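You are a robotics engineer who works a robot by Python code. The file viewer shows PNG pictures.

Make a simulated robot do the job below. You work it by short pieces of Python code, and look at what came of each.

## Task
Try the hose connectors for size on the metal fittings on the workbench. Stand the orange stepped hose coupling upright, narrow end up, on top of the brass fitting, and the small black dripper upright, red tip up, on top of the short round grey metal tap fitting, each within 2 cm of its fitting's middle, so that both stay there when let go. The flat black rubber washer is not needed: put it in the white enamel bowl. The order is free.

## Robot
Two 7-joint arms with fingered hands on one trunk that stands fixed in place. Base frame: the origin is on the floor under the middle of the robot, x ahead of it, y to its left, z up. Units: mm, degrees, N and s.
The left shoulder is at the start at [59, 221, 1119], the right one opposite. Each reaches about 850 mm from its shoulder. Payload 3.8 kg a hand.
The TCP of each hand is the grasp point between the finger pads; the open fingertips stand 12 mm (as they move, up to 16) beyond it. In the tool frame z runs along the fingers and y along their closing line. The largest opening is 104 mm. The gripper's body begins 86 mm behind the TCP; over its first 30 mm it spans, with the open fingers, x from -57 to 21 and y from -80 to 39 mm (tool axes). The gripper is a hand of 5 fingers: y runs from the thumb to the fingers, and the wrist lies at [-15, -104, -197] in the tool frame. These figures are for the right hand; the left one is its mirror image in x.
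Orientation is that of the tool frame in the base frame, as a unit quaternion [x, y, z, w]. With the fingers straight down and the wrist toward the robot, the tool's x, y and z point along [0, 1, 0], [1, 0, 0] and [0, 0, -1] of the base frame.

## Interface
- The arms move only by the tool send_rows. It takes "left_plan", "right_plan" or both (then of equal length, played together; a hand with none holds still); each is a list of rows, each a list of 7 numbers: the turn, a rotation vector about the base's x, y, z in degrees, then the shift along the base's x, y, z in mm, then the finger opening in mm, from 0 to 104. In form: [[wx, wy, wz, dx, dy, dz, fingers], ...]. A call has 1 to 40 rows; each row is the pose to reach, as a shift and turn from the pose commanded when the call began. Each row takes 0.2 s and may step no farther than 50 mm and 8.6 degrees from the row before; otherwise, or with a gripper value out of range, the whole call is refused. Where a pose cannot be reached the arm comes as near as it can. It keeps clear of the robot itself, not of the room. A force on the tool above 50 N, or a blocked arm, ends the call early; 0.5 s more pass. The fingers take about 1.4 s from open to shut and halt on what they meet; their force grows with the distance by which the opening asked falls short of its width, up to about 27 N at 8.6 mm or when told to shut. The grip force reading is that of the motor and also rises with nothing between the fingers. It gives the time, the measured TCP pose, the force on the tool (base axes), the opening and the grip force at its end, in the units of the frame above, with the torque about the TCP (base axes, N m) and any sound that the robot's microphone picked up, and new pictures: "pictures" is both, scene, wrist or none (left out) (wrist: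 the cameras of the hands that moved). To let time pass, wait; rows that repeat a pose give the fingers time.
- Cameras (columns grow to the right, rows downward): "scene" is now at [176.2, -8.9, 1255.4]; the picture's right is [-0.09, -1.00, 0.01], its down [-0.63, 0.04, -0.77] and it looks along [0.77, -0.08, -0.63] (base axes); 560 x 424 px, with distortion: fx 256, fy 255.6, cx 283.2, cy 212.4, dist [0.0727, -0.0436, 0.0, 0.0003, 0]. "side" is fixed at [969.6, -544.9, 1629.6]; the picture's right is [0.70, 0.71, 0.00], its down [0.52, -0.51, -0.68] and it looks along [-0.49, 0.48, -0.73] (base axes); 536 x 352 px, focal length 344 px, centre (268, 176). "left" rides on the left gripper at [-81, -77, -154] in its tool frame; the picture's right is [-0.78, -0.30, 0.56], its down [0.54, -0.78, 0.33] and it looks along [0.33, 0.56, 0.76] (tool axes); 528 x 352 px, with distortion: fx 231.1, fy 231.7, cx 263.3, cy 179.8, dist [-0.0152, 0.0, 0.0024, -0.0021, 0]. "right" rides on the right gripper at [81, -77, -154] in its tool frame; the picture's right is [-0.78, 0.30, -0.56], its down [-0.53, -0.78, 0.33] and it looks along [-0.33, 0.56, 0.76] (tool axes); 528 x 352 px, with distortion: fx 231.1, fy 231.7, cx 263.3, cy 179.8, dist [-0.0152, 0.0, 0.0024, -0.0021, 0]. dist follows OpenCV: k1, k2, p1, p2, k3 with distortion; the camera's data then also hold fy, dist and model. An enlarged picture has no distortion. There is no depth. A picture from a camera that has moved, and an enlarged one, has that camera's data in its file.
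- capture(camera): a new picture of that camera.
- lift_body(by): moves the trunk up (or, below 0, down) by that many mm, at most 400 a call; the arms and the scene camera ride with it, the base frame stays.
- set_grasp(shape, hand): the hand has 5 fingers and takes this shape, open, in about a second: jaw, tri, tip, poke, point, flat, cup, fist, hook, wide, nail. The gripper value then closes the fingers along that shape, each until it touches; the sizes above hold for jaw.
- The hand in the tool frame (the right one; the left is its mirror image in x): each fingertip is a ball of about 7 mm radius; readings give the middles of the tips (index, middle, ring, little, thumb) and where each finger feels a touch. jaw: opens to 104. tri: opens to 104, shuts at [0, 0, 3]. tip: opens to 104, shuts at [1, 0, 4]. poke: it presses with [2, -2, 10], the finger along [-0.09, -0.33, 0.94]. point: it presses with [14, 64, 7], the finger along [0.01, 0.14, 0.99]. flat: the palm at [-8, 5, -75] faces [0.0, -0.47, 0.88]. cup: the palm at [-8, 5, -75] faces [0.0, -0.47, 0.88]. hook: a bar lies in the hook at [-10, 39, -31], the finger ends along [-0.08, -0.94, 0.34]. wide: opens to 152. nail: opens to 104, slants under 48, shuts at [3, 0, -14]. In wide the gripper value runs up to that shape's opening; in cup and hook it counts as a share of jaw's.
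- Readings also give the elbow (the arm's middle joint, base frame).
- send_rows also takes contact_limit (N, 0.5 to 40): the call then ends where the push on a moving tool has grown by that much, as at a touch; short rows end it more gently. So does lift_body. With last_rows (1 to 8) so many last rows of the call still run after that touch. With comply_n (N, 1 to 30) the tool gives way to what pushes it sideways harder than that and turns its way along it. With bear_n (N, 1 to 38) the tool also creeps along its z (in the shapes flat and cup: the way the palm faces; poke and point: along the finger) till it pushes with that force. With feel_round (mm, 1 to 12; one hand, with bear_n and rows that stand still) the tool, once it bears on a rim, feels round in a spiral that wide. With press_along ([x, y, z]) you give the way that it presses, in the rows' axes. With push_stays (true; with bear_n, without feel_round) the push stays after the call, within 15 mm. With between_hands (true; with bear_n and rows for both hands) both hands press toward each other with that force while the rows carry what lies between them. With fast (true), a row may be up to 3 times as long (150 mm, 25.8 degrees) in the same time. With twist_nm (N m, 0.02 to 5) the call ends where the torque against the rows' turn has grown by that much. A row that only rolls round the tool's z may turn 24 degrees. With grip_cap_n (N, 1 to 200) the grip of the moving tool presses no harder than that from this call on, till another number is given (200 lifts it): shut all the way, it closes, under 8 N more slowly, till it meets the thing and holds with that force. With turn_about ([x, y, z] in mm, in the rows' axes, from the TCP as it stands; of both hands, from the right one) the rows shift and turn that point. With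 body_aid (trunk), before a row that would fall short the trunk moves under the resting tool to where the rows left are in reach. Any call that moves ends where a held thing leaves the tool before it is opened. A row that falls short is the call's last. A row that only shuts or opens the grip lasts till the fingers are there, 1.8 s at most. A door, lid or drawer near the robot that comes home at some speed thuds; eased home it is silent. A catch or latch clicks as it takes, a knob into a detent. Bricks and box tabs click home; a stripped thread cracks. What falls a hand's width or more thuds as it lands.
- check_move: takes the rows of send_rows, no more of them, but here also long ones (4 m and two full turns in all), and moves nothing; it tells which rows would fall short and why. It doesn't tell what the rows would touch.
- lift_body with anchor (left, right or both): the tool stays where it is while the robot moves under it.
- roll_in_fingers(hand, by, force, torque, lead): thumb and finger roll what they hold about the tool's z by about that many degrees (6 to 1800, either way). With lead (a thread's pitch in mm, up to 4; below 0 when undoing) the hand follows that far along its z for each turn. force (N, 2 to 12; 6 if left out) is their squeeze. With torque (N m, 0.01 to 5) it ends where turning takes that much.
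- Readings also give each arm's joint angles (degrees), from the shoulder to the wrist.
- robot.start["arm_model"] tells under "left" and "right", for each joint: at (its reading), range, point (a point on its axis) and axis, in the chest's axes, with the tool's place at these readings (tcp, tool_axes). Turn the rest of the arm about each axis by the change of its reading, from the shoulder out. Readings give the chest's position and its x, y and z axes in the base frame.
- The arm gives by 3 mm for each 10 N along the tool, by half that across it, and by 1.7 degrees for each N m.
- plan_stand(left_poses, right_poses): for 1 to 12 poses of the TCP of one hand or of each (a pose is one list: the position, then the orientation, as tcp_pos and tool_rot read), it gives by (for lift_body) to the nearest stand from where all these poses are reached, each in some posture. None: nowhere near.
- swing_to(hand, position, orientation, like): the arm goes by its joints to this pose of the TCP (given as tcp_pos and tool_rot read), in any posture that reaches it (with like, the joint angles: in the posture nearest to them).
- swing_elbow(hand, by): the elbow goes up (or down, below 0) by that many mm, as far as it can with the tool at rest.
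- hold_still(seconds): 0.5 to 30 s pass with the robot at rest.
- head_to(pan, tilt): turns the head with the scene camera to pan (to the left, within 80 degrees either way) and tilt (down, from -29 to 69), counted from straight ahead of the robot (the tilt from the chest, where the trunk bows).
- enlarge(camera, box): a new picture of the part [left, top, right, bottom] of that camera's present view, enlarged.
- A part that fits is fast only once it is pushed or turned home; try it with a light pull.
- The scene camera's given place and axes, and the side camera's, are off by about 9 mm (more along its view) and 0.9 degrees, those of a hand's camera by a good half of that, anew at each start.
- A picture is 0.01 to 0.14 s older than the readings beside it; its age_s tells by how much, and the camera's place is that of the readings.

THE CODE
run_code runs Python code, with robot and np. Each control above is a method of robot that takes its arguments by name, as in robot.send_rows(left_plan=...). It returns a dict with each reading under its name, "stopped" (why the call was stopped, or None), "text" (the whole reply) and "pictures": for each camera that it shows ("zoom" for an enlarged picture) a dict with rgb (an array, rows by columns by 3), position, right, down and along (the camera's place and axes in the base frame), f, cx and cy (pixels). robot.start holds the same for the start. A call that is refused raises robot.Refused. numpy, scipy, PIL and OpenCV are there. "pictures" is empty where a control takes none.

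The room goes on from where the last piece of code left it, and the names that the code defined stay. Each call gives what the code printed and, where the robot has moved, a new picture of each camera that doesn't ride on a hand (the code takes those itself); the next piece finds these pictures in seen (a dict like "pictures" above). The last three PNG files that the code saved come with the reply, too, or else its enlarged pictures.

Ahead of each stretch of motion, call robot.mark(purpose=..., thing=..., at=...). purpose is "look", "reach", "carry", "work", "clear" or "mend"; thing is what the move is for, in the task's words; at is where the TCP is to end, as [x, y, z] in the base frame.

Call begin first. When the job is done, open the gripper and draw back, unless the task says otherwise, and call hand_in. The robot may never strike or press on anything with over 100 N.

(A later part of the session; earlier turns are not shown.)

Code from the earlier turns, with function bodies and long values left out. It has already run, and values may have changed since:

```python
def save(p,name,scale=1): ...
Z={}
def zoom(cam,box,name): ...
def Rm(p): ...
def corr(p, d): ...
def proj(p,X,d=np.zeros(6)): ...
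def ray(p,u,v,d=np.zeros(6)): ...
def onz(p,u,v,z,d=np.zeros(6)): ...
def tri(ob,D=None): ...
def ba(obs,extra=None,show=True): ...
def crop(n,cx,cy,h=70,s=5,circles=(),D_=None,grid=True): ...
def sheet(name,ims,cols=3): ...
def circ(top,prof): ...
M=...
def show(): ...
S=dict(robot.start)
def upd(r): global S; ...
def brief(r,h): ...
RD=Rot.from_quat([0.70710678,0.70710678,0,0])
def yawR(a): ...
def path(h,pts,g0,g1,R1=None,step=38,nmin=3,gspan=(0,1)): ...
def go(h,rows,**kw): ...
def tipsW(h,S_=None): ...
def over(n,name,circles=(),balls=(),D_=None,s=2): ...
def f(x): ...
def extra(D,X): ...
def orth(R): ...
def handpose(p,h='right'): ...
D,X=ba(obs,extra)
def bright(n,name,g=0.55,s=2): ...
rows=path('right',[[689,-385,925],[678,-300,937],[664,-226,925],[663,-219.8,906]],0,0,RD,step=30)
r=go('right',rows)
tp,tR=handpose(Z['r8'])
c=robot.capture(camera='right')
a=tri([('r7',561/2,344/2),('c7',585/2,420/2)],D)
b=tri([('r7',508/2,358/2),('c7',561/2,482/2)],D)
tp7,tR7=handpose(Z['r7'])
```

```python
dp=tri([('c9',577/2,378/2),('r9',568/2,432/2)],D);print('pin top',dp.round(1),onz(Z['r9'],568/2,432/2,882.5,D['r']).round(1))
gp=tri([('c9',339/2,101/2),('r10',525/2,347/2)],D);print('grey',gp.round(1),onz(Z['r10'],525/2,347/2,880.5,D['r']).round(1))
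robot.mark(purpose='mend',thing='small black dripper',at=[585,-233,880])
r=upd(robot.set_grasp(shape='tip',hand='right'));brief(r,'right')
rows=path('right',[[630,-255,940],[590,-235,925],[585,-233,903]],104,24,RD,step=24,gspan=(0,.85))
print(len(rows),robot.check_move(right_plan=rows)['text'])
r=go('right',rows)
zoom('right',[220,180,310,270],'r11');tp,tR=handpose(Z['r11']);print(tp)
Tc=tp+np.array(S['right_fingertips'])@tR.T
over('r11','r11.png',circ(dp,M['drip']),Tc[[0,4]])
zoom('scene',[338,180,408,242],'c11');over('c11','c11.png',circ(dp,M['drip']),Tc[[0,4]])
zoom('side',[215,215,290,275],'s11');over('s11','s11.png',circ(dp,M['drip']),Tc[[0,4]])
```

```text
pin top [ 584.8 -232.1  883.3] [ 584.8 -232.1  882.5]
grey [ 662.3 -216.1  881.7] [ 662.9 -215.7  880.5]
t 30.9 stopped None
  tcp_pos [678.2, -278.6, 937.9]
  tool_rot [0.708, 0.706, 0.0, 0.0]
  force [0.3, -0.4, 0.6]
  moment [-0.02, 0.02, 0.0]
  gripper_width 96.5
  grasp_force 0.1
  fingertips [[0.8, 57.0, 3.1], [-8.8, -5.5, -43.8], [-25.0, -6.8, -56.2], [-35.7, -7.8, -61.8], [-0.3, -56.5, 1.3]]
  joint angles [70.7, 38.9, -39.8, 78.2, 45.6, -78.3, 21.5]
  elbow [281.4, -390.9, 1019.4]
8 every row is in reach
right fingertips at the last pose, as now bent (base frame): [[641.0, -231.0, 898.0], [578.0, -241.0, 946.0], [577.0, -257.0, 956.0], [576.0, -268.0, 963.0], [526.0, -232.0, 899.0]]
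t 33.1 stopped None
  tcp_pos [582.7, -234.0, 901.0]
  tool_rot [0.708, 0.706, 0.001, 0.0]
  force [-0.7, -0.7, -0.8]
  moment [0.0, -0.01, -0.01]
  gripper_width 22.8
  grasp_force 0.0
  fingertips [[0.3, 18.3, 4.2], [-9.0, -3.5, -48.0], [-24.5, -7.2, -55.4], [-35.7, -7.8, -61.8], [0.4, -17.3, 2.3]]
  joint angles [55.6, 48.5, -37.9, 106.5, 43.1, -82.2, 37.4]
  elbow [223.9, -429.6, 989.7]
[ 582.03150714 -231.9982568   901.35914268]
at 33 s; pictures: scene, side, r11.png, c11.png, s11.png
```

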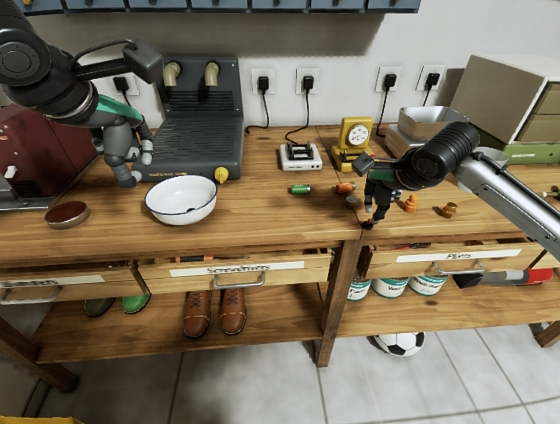

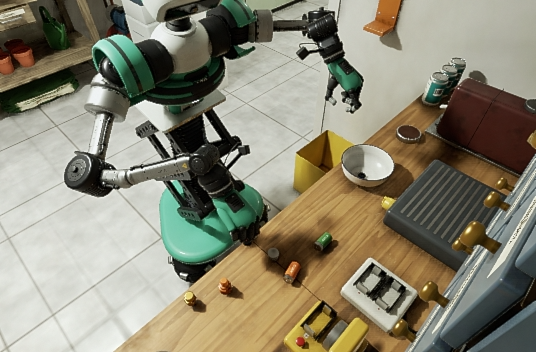

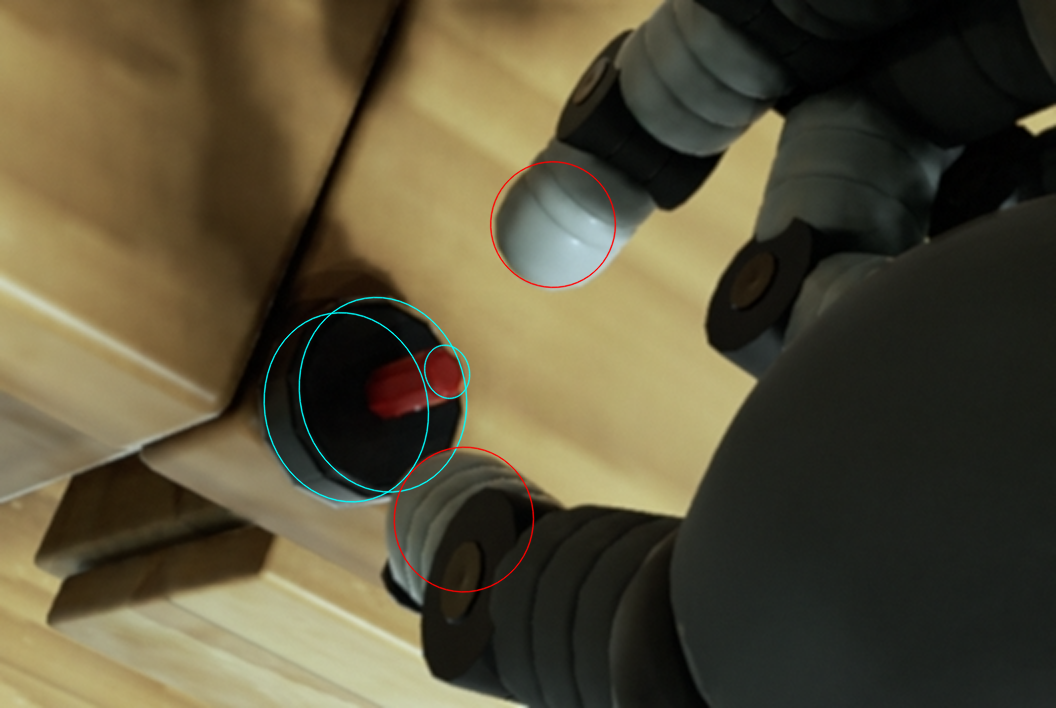

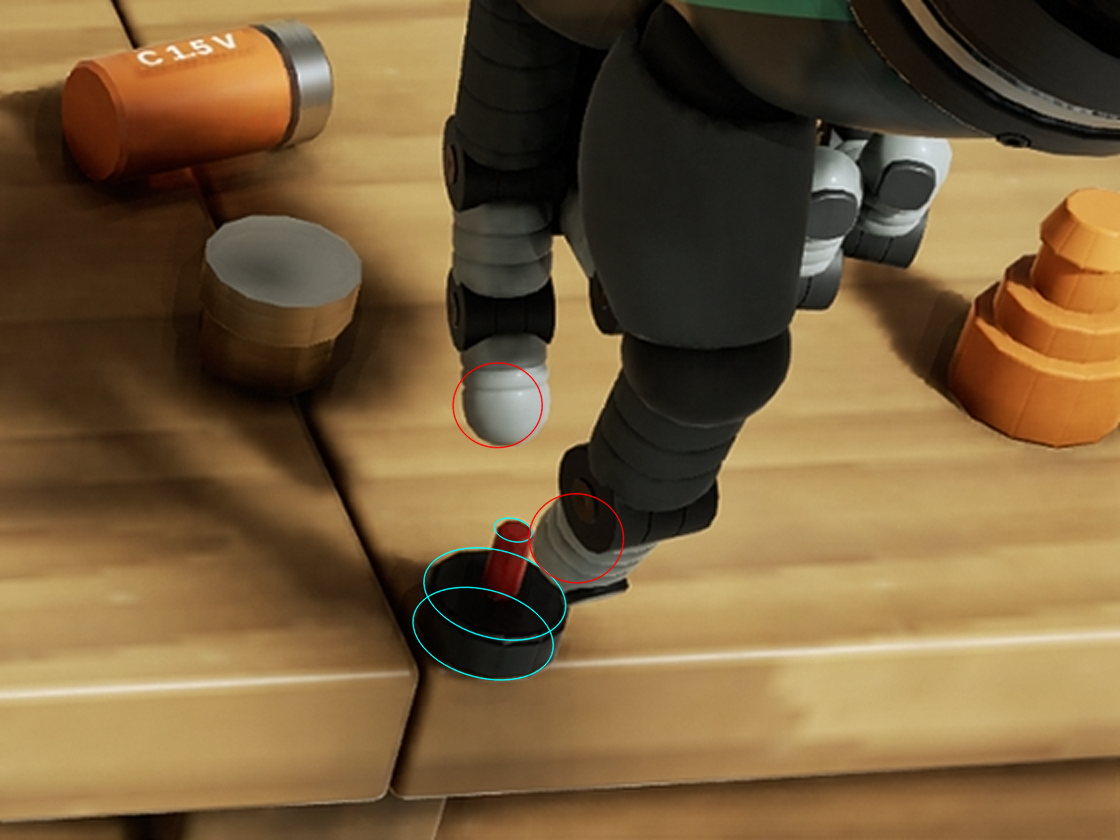

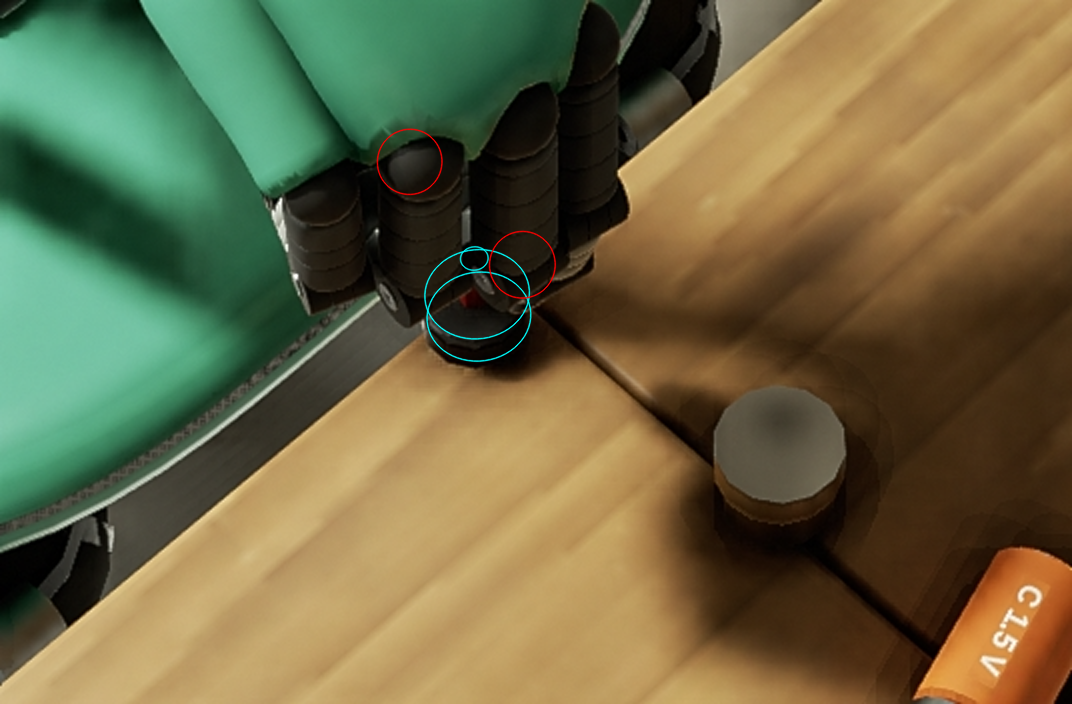

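```python
def t2(a,pa,b,pb):return tri([(a,pa[0]/2-.25,pa[1]/2-.25),(b,pb[0]/2-.25,pb[1]/2-.25)],D)
I=t2('r11',(556,229),'c11',(505,403));Th=t2('r11',(459,523),'c11',(578,545));Pn=t2('r11',(443,372),'c11',(514,530));Pf=t2('r11',(389,393),'c11',(503,588))
print(I.round(1),Th.round(1),Pn.round(1),Pf.round(1));print(Tc[[0,4]].round(1));print('shift',(Pn-(I+Th)/2).round(1))
```

```text
[ 599.5 -232.2  898.2] [ 564.6 -232.2  897.5] [ 584.4 -231.8  883.6] [ 584.4 -232.6  870.6]
[[ 600.3 -231.7  897.2]
 [ 564.7 -231.6  899. ]]
shift [  2.3   0.4 -14.3]
at 33 s; pictures: none, as the robot has not moved
```

```python
r=go('right',[[0,0,0,1.5,0,-5,22],[0,0,0,2.5,0,-13,19],[0,0,0,2.5,0,-18,17],[0,0,0,2.5,0,-20,16]])
zoom('right',[230,175,310,255],'r12');tp,tR=handpose(Z['r12']);print(tp)
Tc=tp+np.array(S['right_fingertips'])@tR.T;print(Tc[[0,4]])
bright('r12','r12.png',.7)
zoom('scene',[338,190,408,242],'c12');bright('c12','c12.png',.7)
```

```text
t 34.3 stopped None
  tcp_pos [586.2, -233.3, 881.4]
  tool_rot [0.708, 0.706, 0.0, 0.0]
  force [-0.5, 0.3, 0.2]
  moment [0.03, 0.01, 0.02]
  gripper_width 14.3
  grasp_force 0.0
  fingertips [[1.4, 15.7, 4.0], [-9.1, -4.1, -46.6], [-24.6, -6.3, -55.3], [-35.7, -8.4, -62.0], [1.1, -16.2, 3.5]]
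  joint angles [53.9, 48.1, -38.6, 105.1, 41.6, -79.7, 37.4]
  elbow [220.6, -425.0, 982.7]
[ 586.49540937 -233.37995153  882.09530365]
[[ 602.19998707 -231.99544704  878.10790017]
 [ 570.29935836 -232.27558314  878.57844395]]
at 34 s; pictures: scene, side, r12.png, c12.png
```

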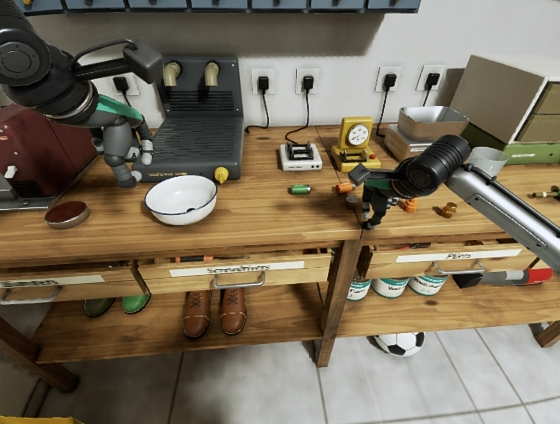

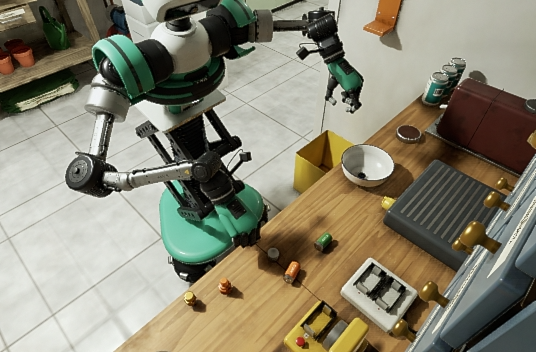

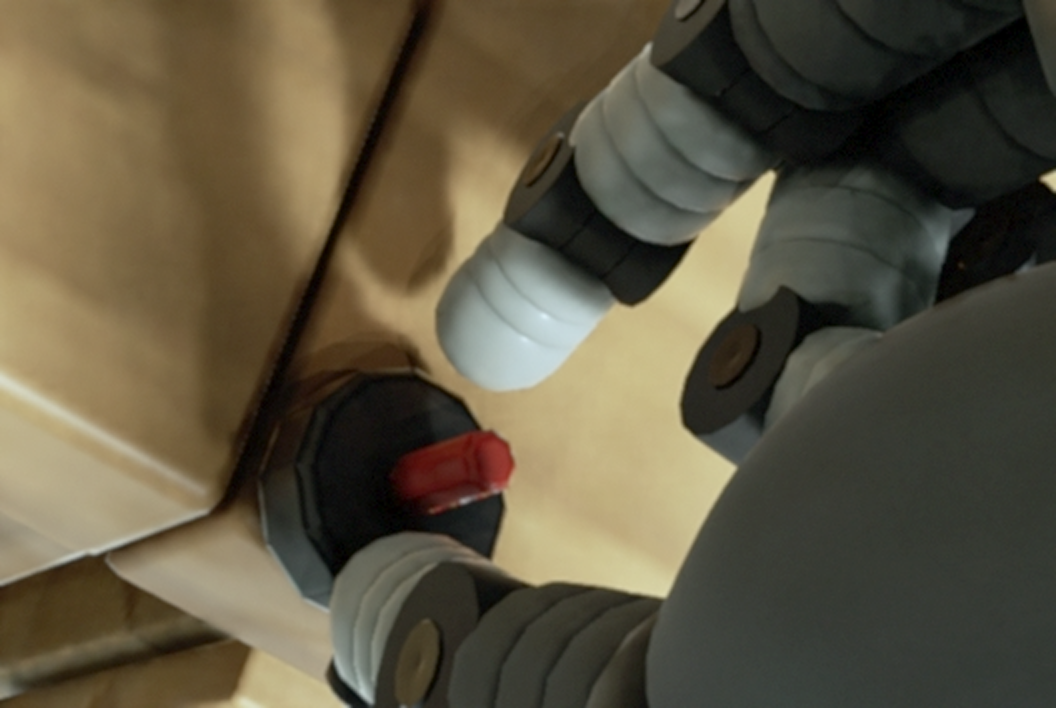

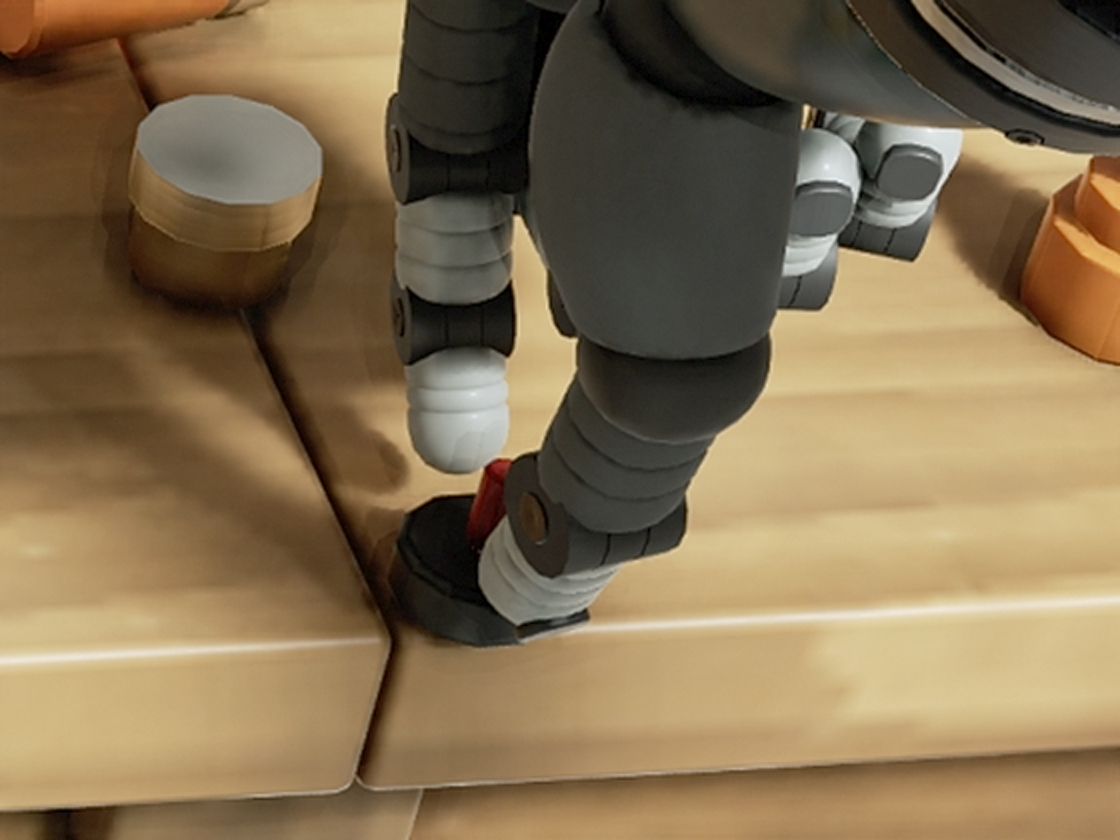

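```python
I=t2('r12',(502,323),'c12',(459,424));Th=t2('r12',(412,614),'c12',(531,572));Pn=t2('r12',(489,461),'c12',(502,469));Pf=t2('r12',(416,485),'c12',(487,542))
print(I.round(1),Th.round(1),Pn.round(1),Pf.round(1));print('shift',(Pn-(I+Th)/2).round(1))
over('r12','r12.png',circ(Pn,M['drip']),[I,Th]);over('c12','c12.png',circ(Pn,M['drip']),[I,Th])
```

```text
[ 602.1 -233.3  876.9] [ 571.5 -233.5  876.6] [ 585.3 -232.7  883.2] [ 586.2 -234.   868.7]
shift [-1.5  0.7  6.5]
at 34 s; pictures: r12.png, c12.png
```

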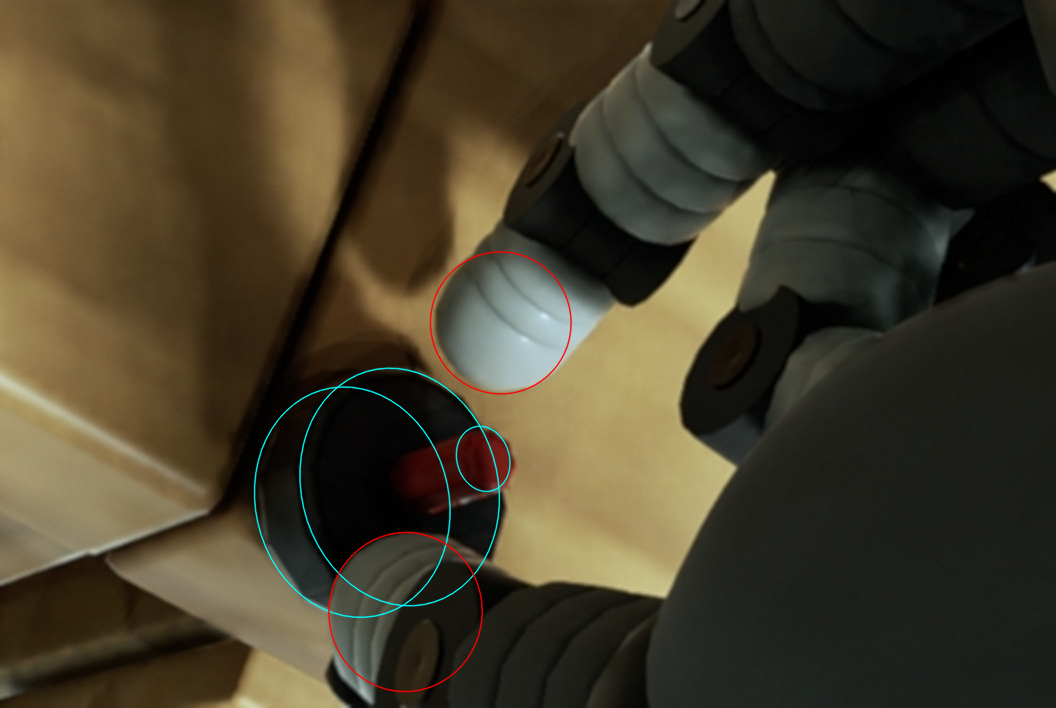

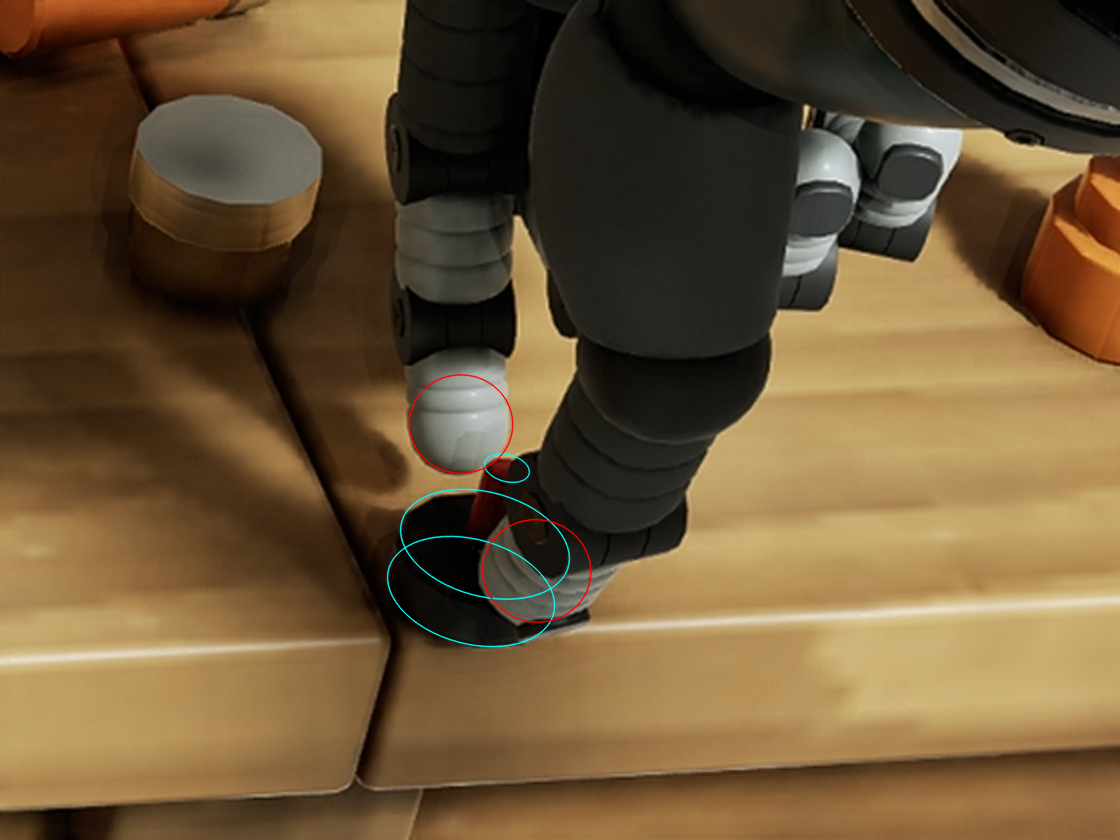

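```python
r=go('right',[[0,0,0,0,0,0,g] for g in (10,6,0,0,0)],grip_cap_n=5)
zoom('right',[230,175,310,255],'r13');tp,tR=handpose(Z['r13']);print(tp)
bright('r13','r13.png',.7)
zoom('scene',[338,190,408,242],'c13');bright('c13','c13.png',.7)
```

```text
t 36.1 stopped None
  tcp_pos [586.3, -232.9, 881.4]
  tool_rot [0.708, 0.706, 0.0, 0.0]
  force [0.8, 0.2, -0.5]
  moment [-0.02, 0.03, -0.03]
  gripper_width 12.6
  grasp_force 4.8
  fingertips [[0.9, 7.9, 2.4], [-7.4, -2.2, -57.4], [-24.8, -4.3, -63.8], [-37.1, -5.9, -68.0], [-0.1, -9.2, 2.9]]
  joint angles [54.0, 48.0, -38.7, 105.1, 41.6, -79.7, 37.4]
  elbow [220.6, -425.0, 982.7]
  right_touch [[0.5, 2.5, 2.8], None, None, None, [0.9, -3.5, 1.6]]
[ 586.55365822 -233.00863499  881.98664028]
at 36 s; pictures: scene, side, r13.png, c13.png
```

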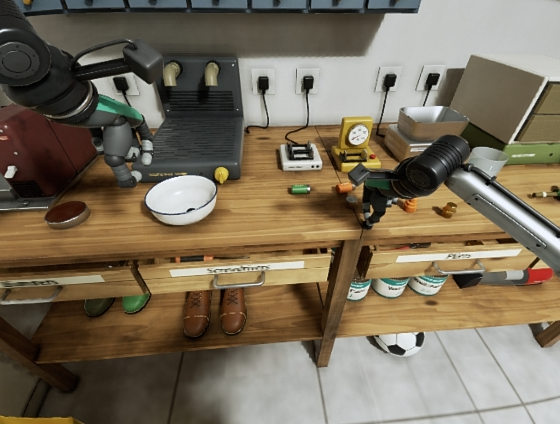

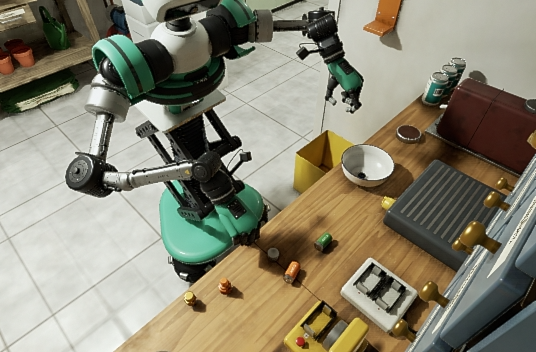

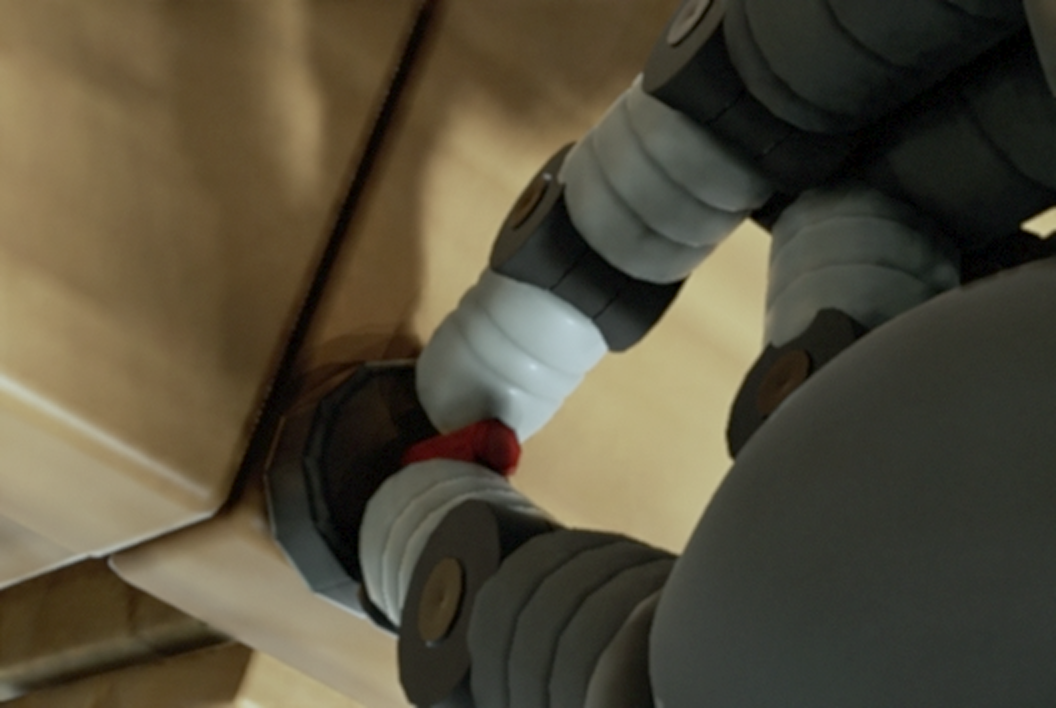

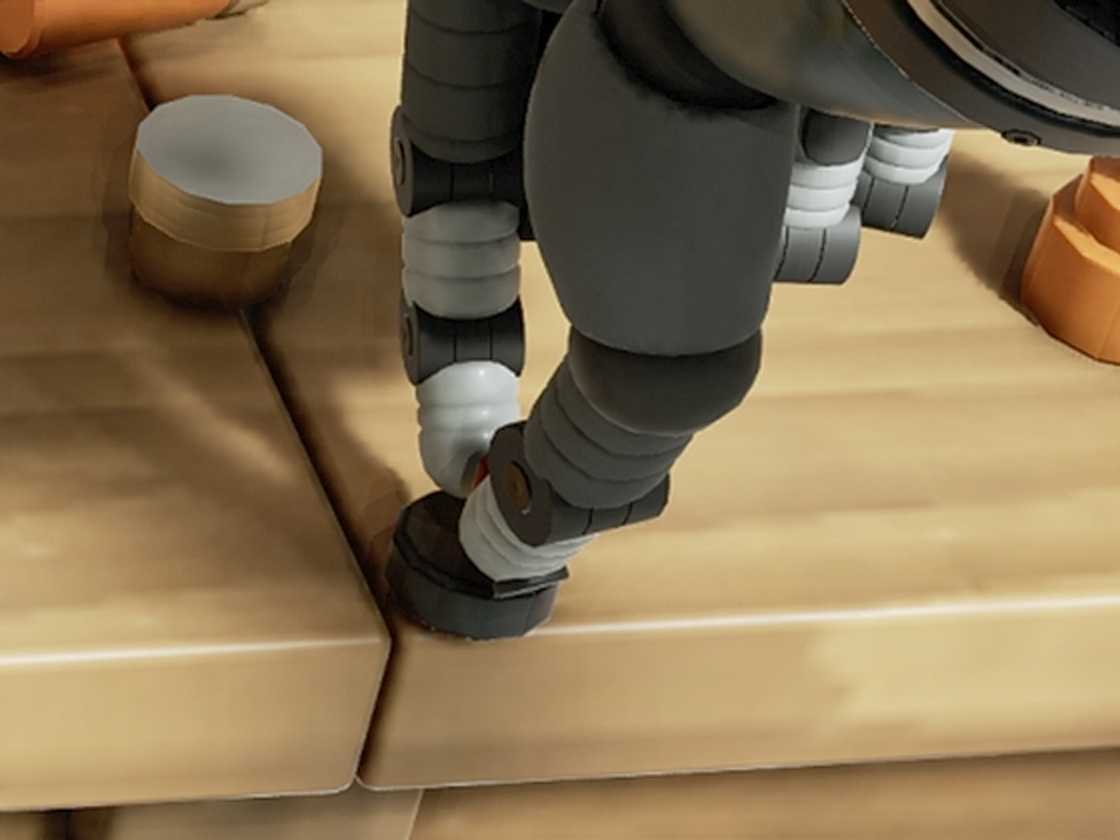

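```python
robot.mark(purpose='carry',thing='small black dripper',at=[663,-217,903])
r=go('right',[[0,0,0,0.5,0,3,0],[0,0,0,6,1,7,0],[0,0,0,16,3,11,0],[0,0,0,26,5,16,0],[0,0,0,32,6,20,0]])
zoom('right',[230,175,310,255],'r14');tp,tR=handpose(Z['r14']);print(tp)
bright('r14','r14.png',.7)
zoom('scene',[330,178,400,230],'c14');bright('c14','c14.png',.7)
```

```text
t 37.6 stopped None
  tcp_pos [618.7, -224.7, 902.3]
  tool_rot [0.708, 0.706, 0.001, 0.001]
  force [1.3, 0.0, 0.6]
  moment [0.01, 0.0, -0.02]
  gripper_width 12.6
  grasp_force 5.0
  fingertips [[0.9, 7.9, 2.4], [-7.4, -2.2, -57.4], [-25.9, -4.6, -64.1], [-37.1, -5.9, -68.0], [-0.1, -9.2, 2.9]]
  joint angles [60.3, 42.5, -39.7, 97.1, 41.3, -81.2, 33.9]
  elbow [250.4, -403.6, 991.1]
  right_touch [[0.8, 2.5, 1.9], None, None, None, [1.2, -2.9, 2.1]]
[ 619.73020745 -226.68745023  901.65543102]
at 38 s; pictures: scene, side, r14.png, c14.png
```

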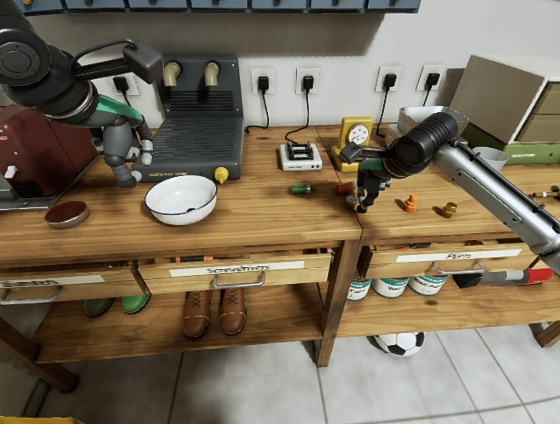

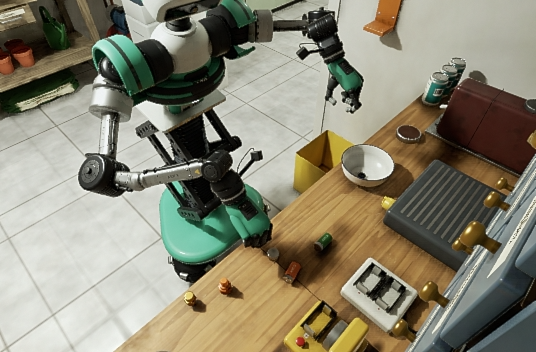

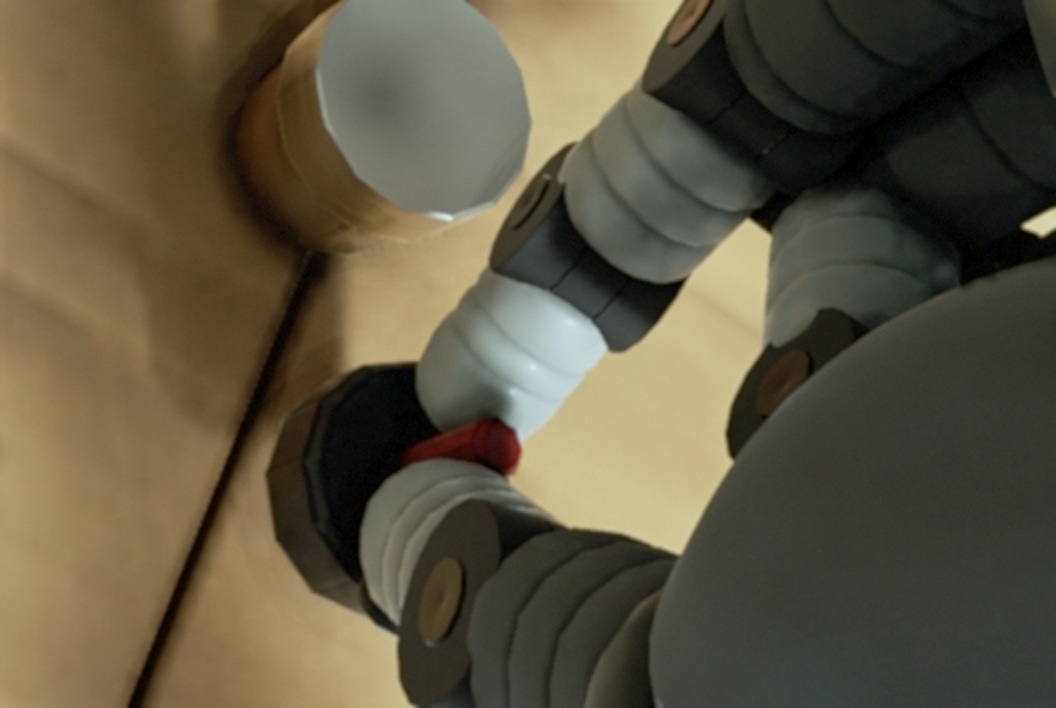

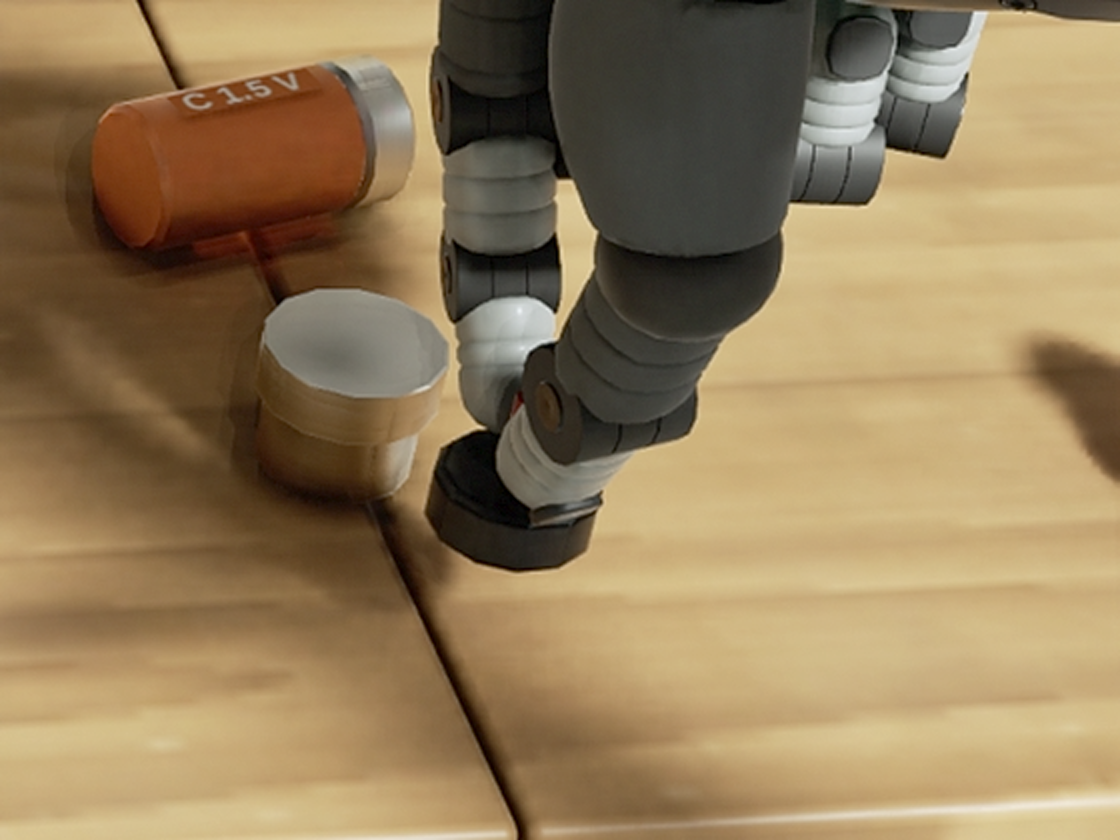

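```python
G=t2('r14',(424,98),'c14',(355,343));Pn=onz(Z['r14'],495/2,446/2,tp[2]+1.5,D['r']);print(G.round(1),Pn.round(1),tp)
d=np.array([G[0]-(tp[0]-0.4),G[1]-(tp[1]+0.8)]);print(d)
r=go('right',[[0,0,0,d[0]*a,d[1]*a,z,0] for a,z in ((0.08,5),(0.3,10),(0.6,11),(0.88,10),(1,7.5))])
zoom('right',[215,185,305,265],'r15');tp,tR=handpose(Z['r15']);print(tp)
bright('r15','r15.png',.7)
zoom('scene',[320,170,390,222],'c15');bright('c15','c15.png',.7)
zoom('side',[240,220,315,275],'s15');bright('s15','s15.png',.7)
```

```text
[ 663.2 -216.9  881. ] [ 620.1 -226.7  903.2] [ 619.73020745 -226.68745023  901.65543102]
[43.91853122  8.99985014]
t 39.1 stopped None
  tcp_pos [662.6, -216.7, 908.5]
  tool_rot [0.707, 0.707, 0.001, 0.001]
  force [0.6, -0.9, 0.3]
  moment [0.04, 0.02, 0.01]
  gripper_width 10.9
  grasp_force 5.4
  fingertips [[1.2, 9.1, 3.5], [-7.4, -2.2, -57.4], [-25.9, -4.6, -64.1], [-37.1, -5.9, -68.0], [0.0, -9.1, 1.0]]
  joint angles [66.3, 35.3, -41.5, 84.9, 39.6, -79.4, 29.7]
  elbow [278.3, -371.8, 998.1]
  right_touch [[1.1, 3.1, 2.9], None, None, None, [0.9, -2.8, 3.4]]
[ 661.99120409 -217.24902607  908.57241963]
at 39 s; pictures: scene, side, r15.png, c15.png, s15.png
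```

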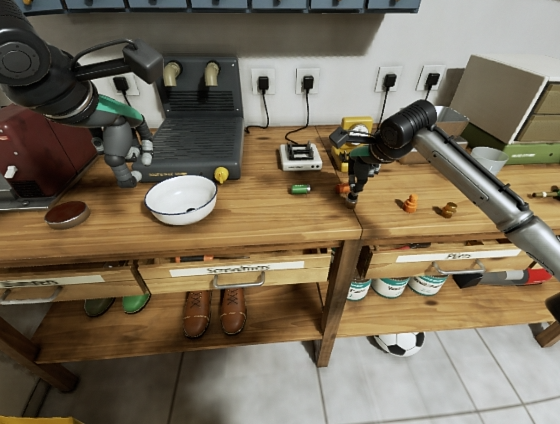

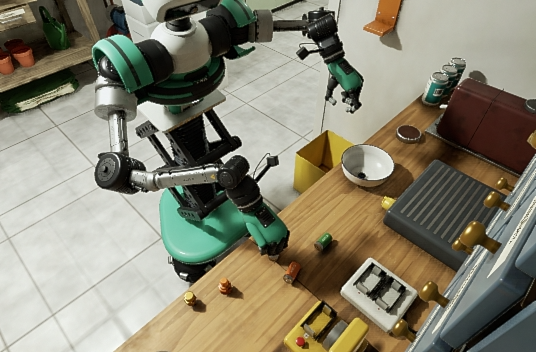

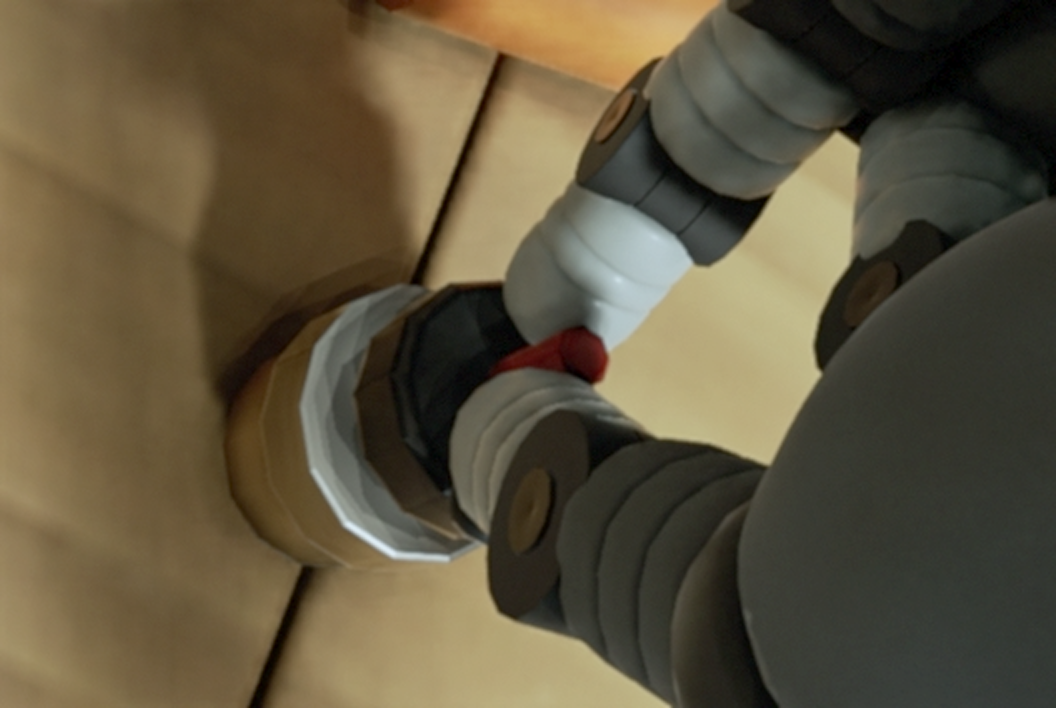

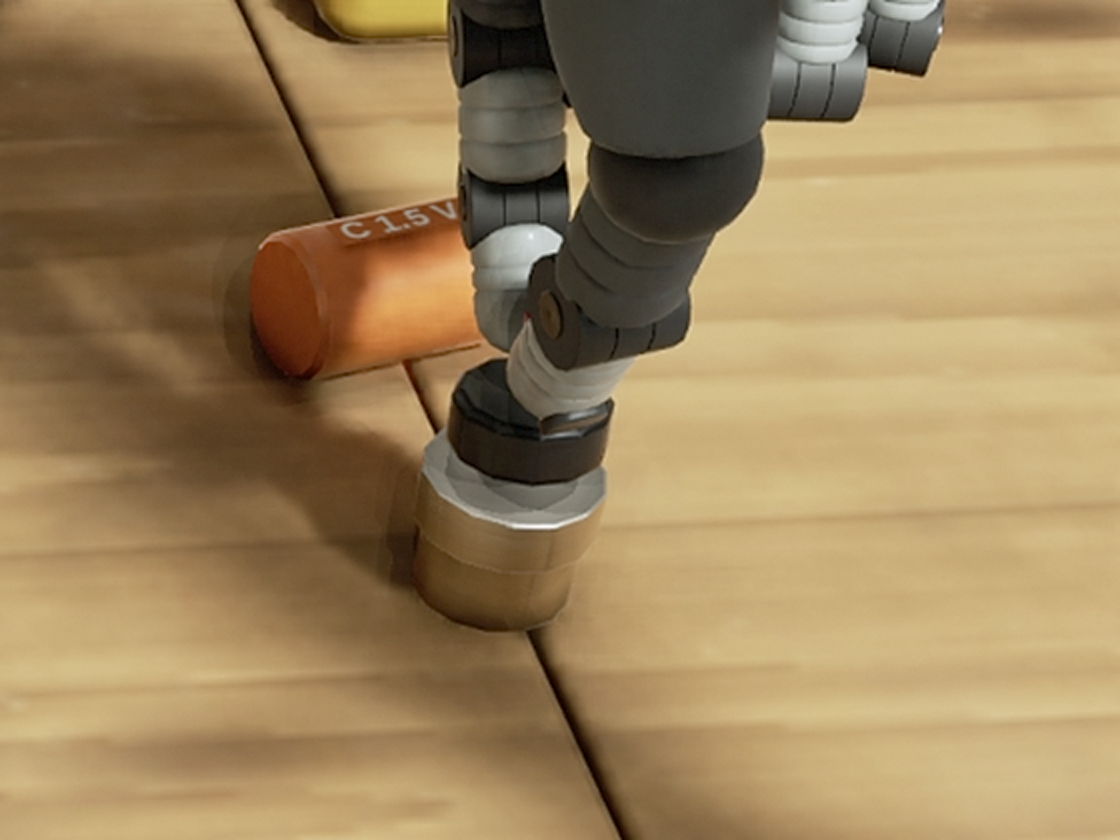

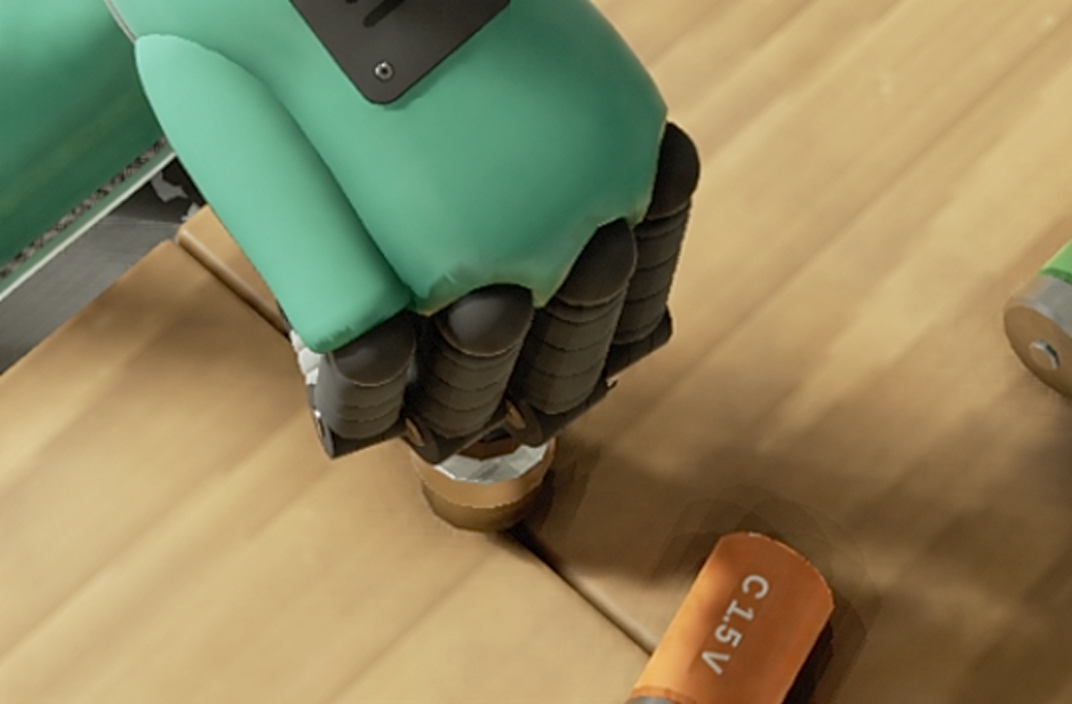

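```python
r=go('right',[[0,0,0,0.3,0,-z,0] for z in (2,3.5,5,6,7)],contact_limit=2)
zoom('right',[215,185,305,265],'r16');tp,tR=handpose(Z['r16']);print(tp)
bright('r16','r16.png',.7)
zoom('scene',[320,170,390,222],'c16');bright('c16','c16.png',.7)
```

```text
t 40.6 stopped None
  tcp_pos [663.2, -217.5, 903.1]
  tool_rot [0.707, 0.707, 0.002, 0.002]
  force [0.2, 0.9, 1.0]
  moment [-0.03, -0.02, 0.01]
  gripper_width 10.7
  grasp_force 5.1
  fingertips [[2.7, 7.9, 3.5], [-7.4, -2.2, -57.4], [-25.9, -4.6, -64.1], [-37.1, -5.9, -68.0], [0.9, -9.1, 1.7]]
  joint angles [65.8, 35.4, -41.5, 84.7, 39.4, -78.6, 29.6]
  elbow [278.7, -372.6, 995.8]
  right_touch [[2.1, 4.3, 5.3], None, None, None, [1.0, -3.1, 1.8]]
[ 663.5323178  -217.21914722  901.37439591]
at 41 s; pictures: scene, side, r16.png, c16.png
```

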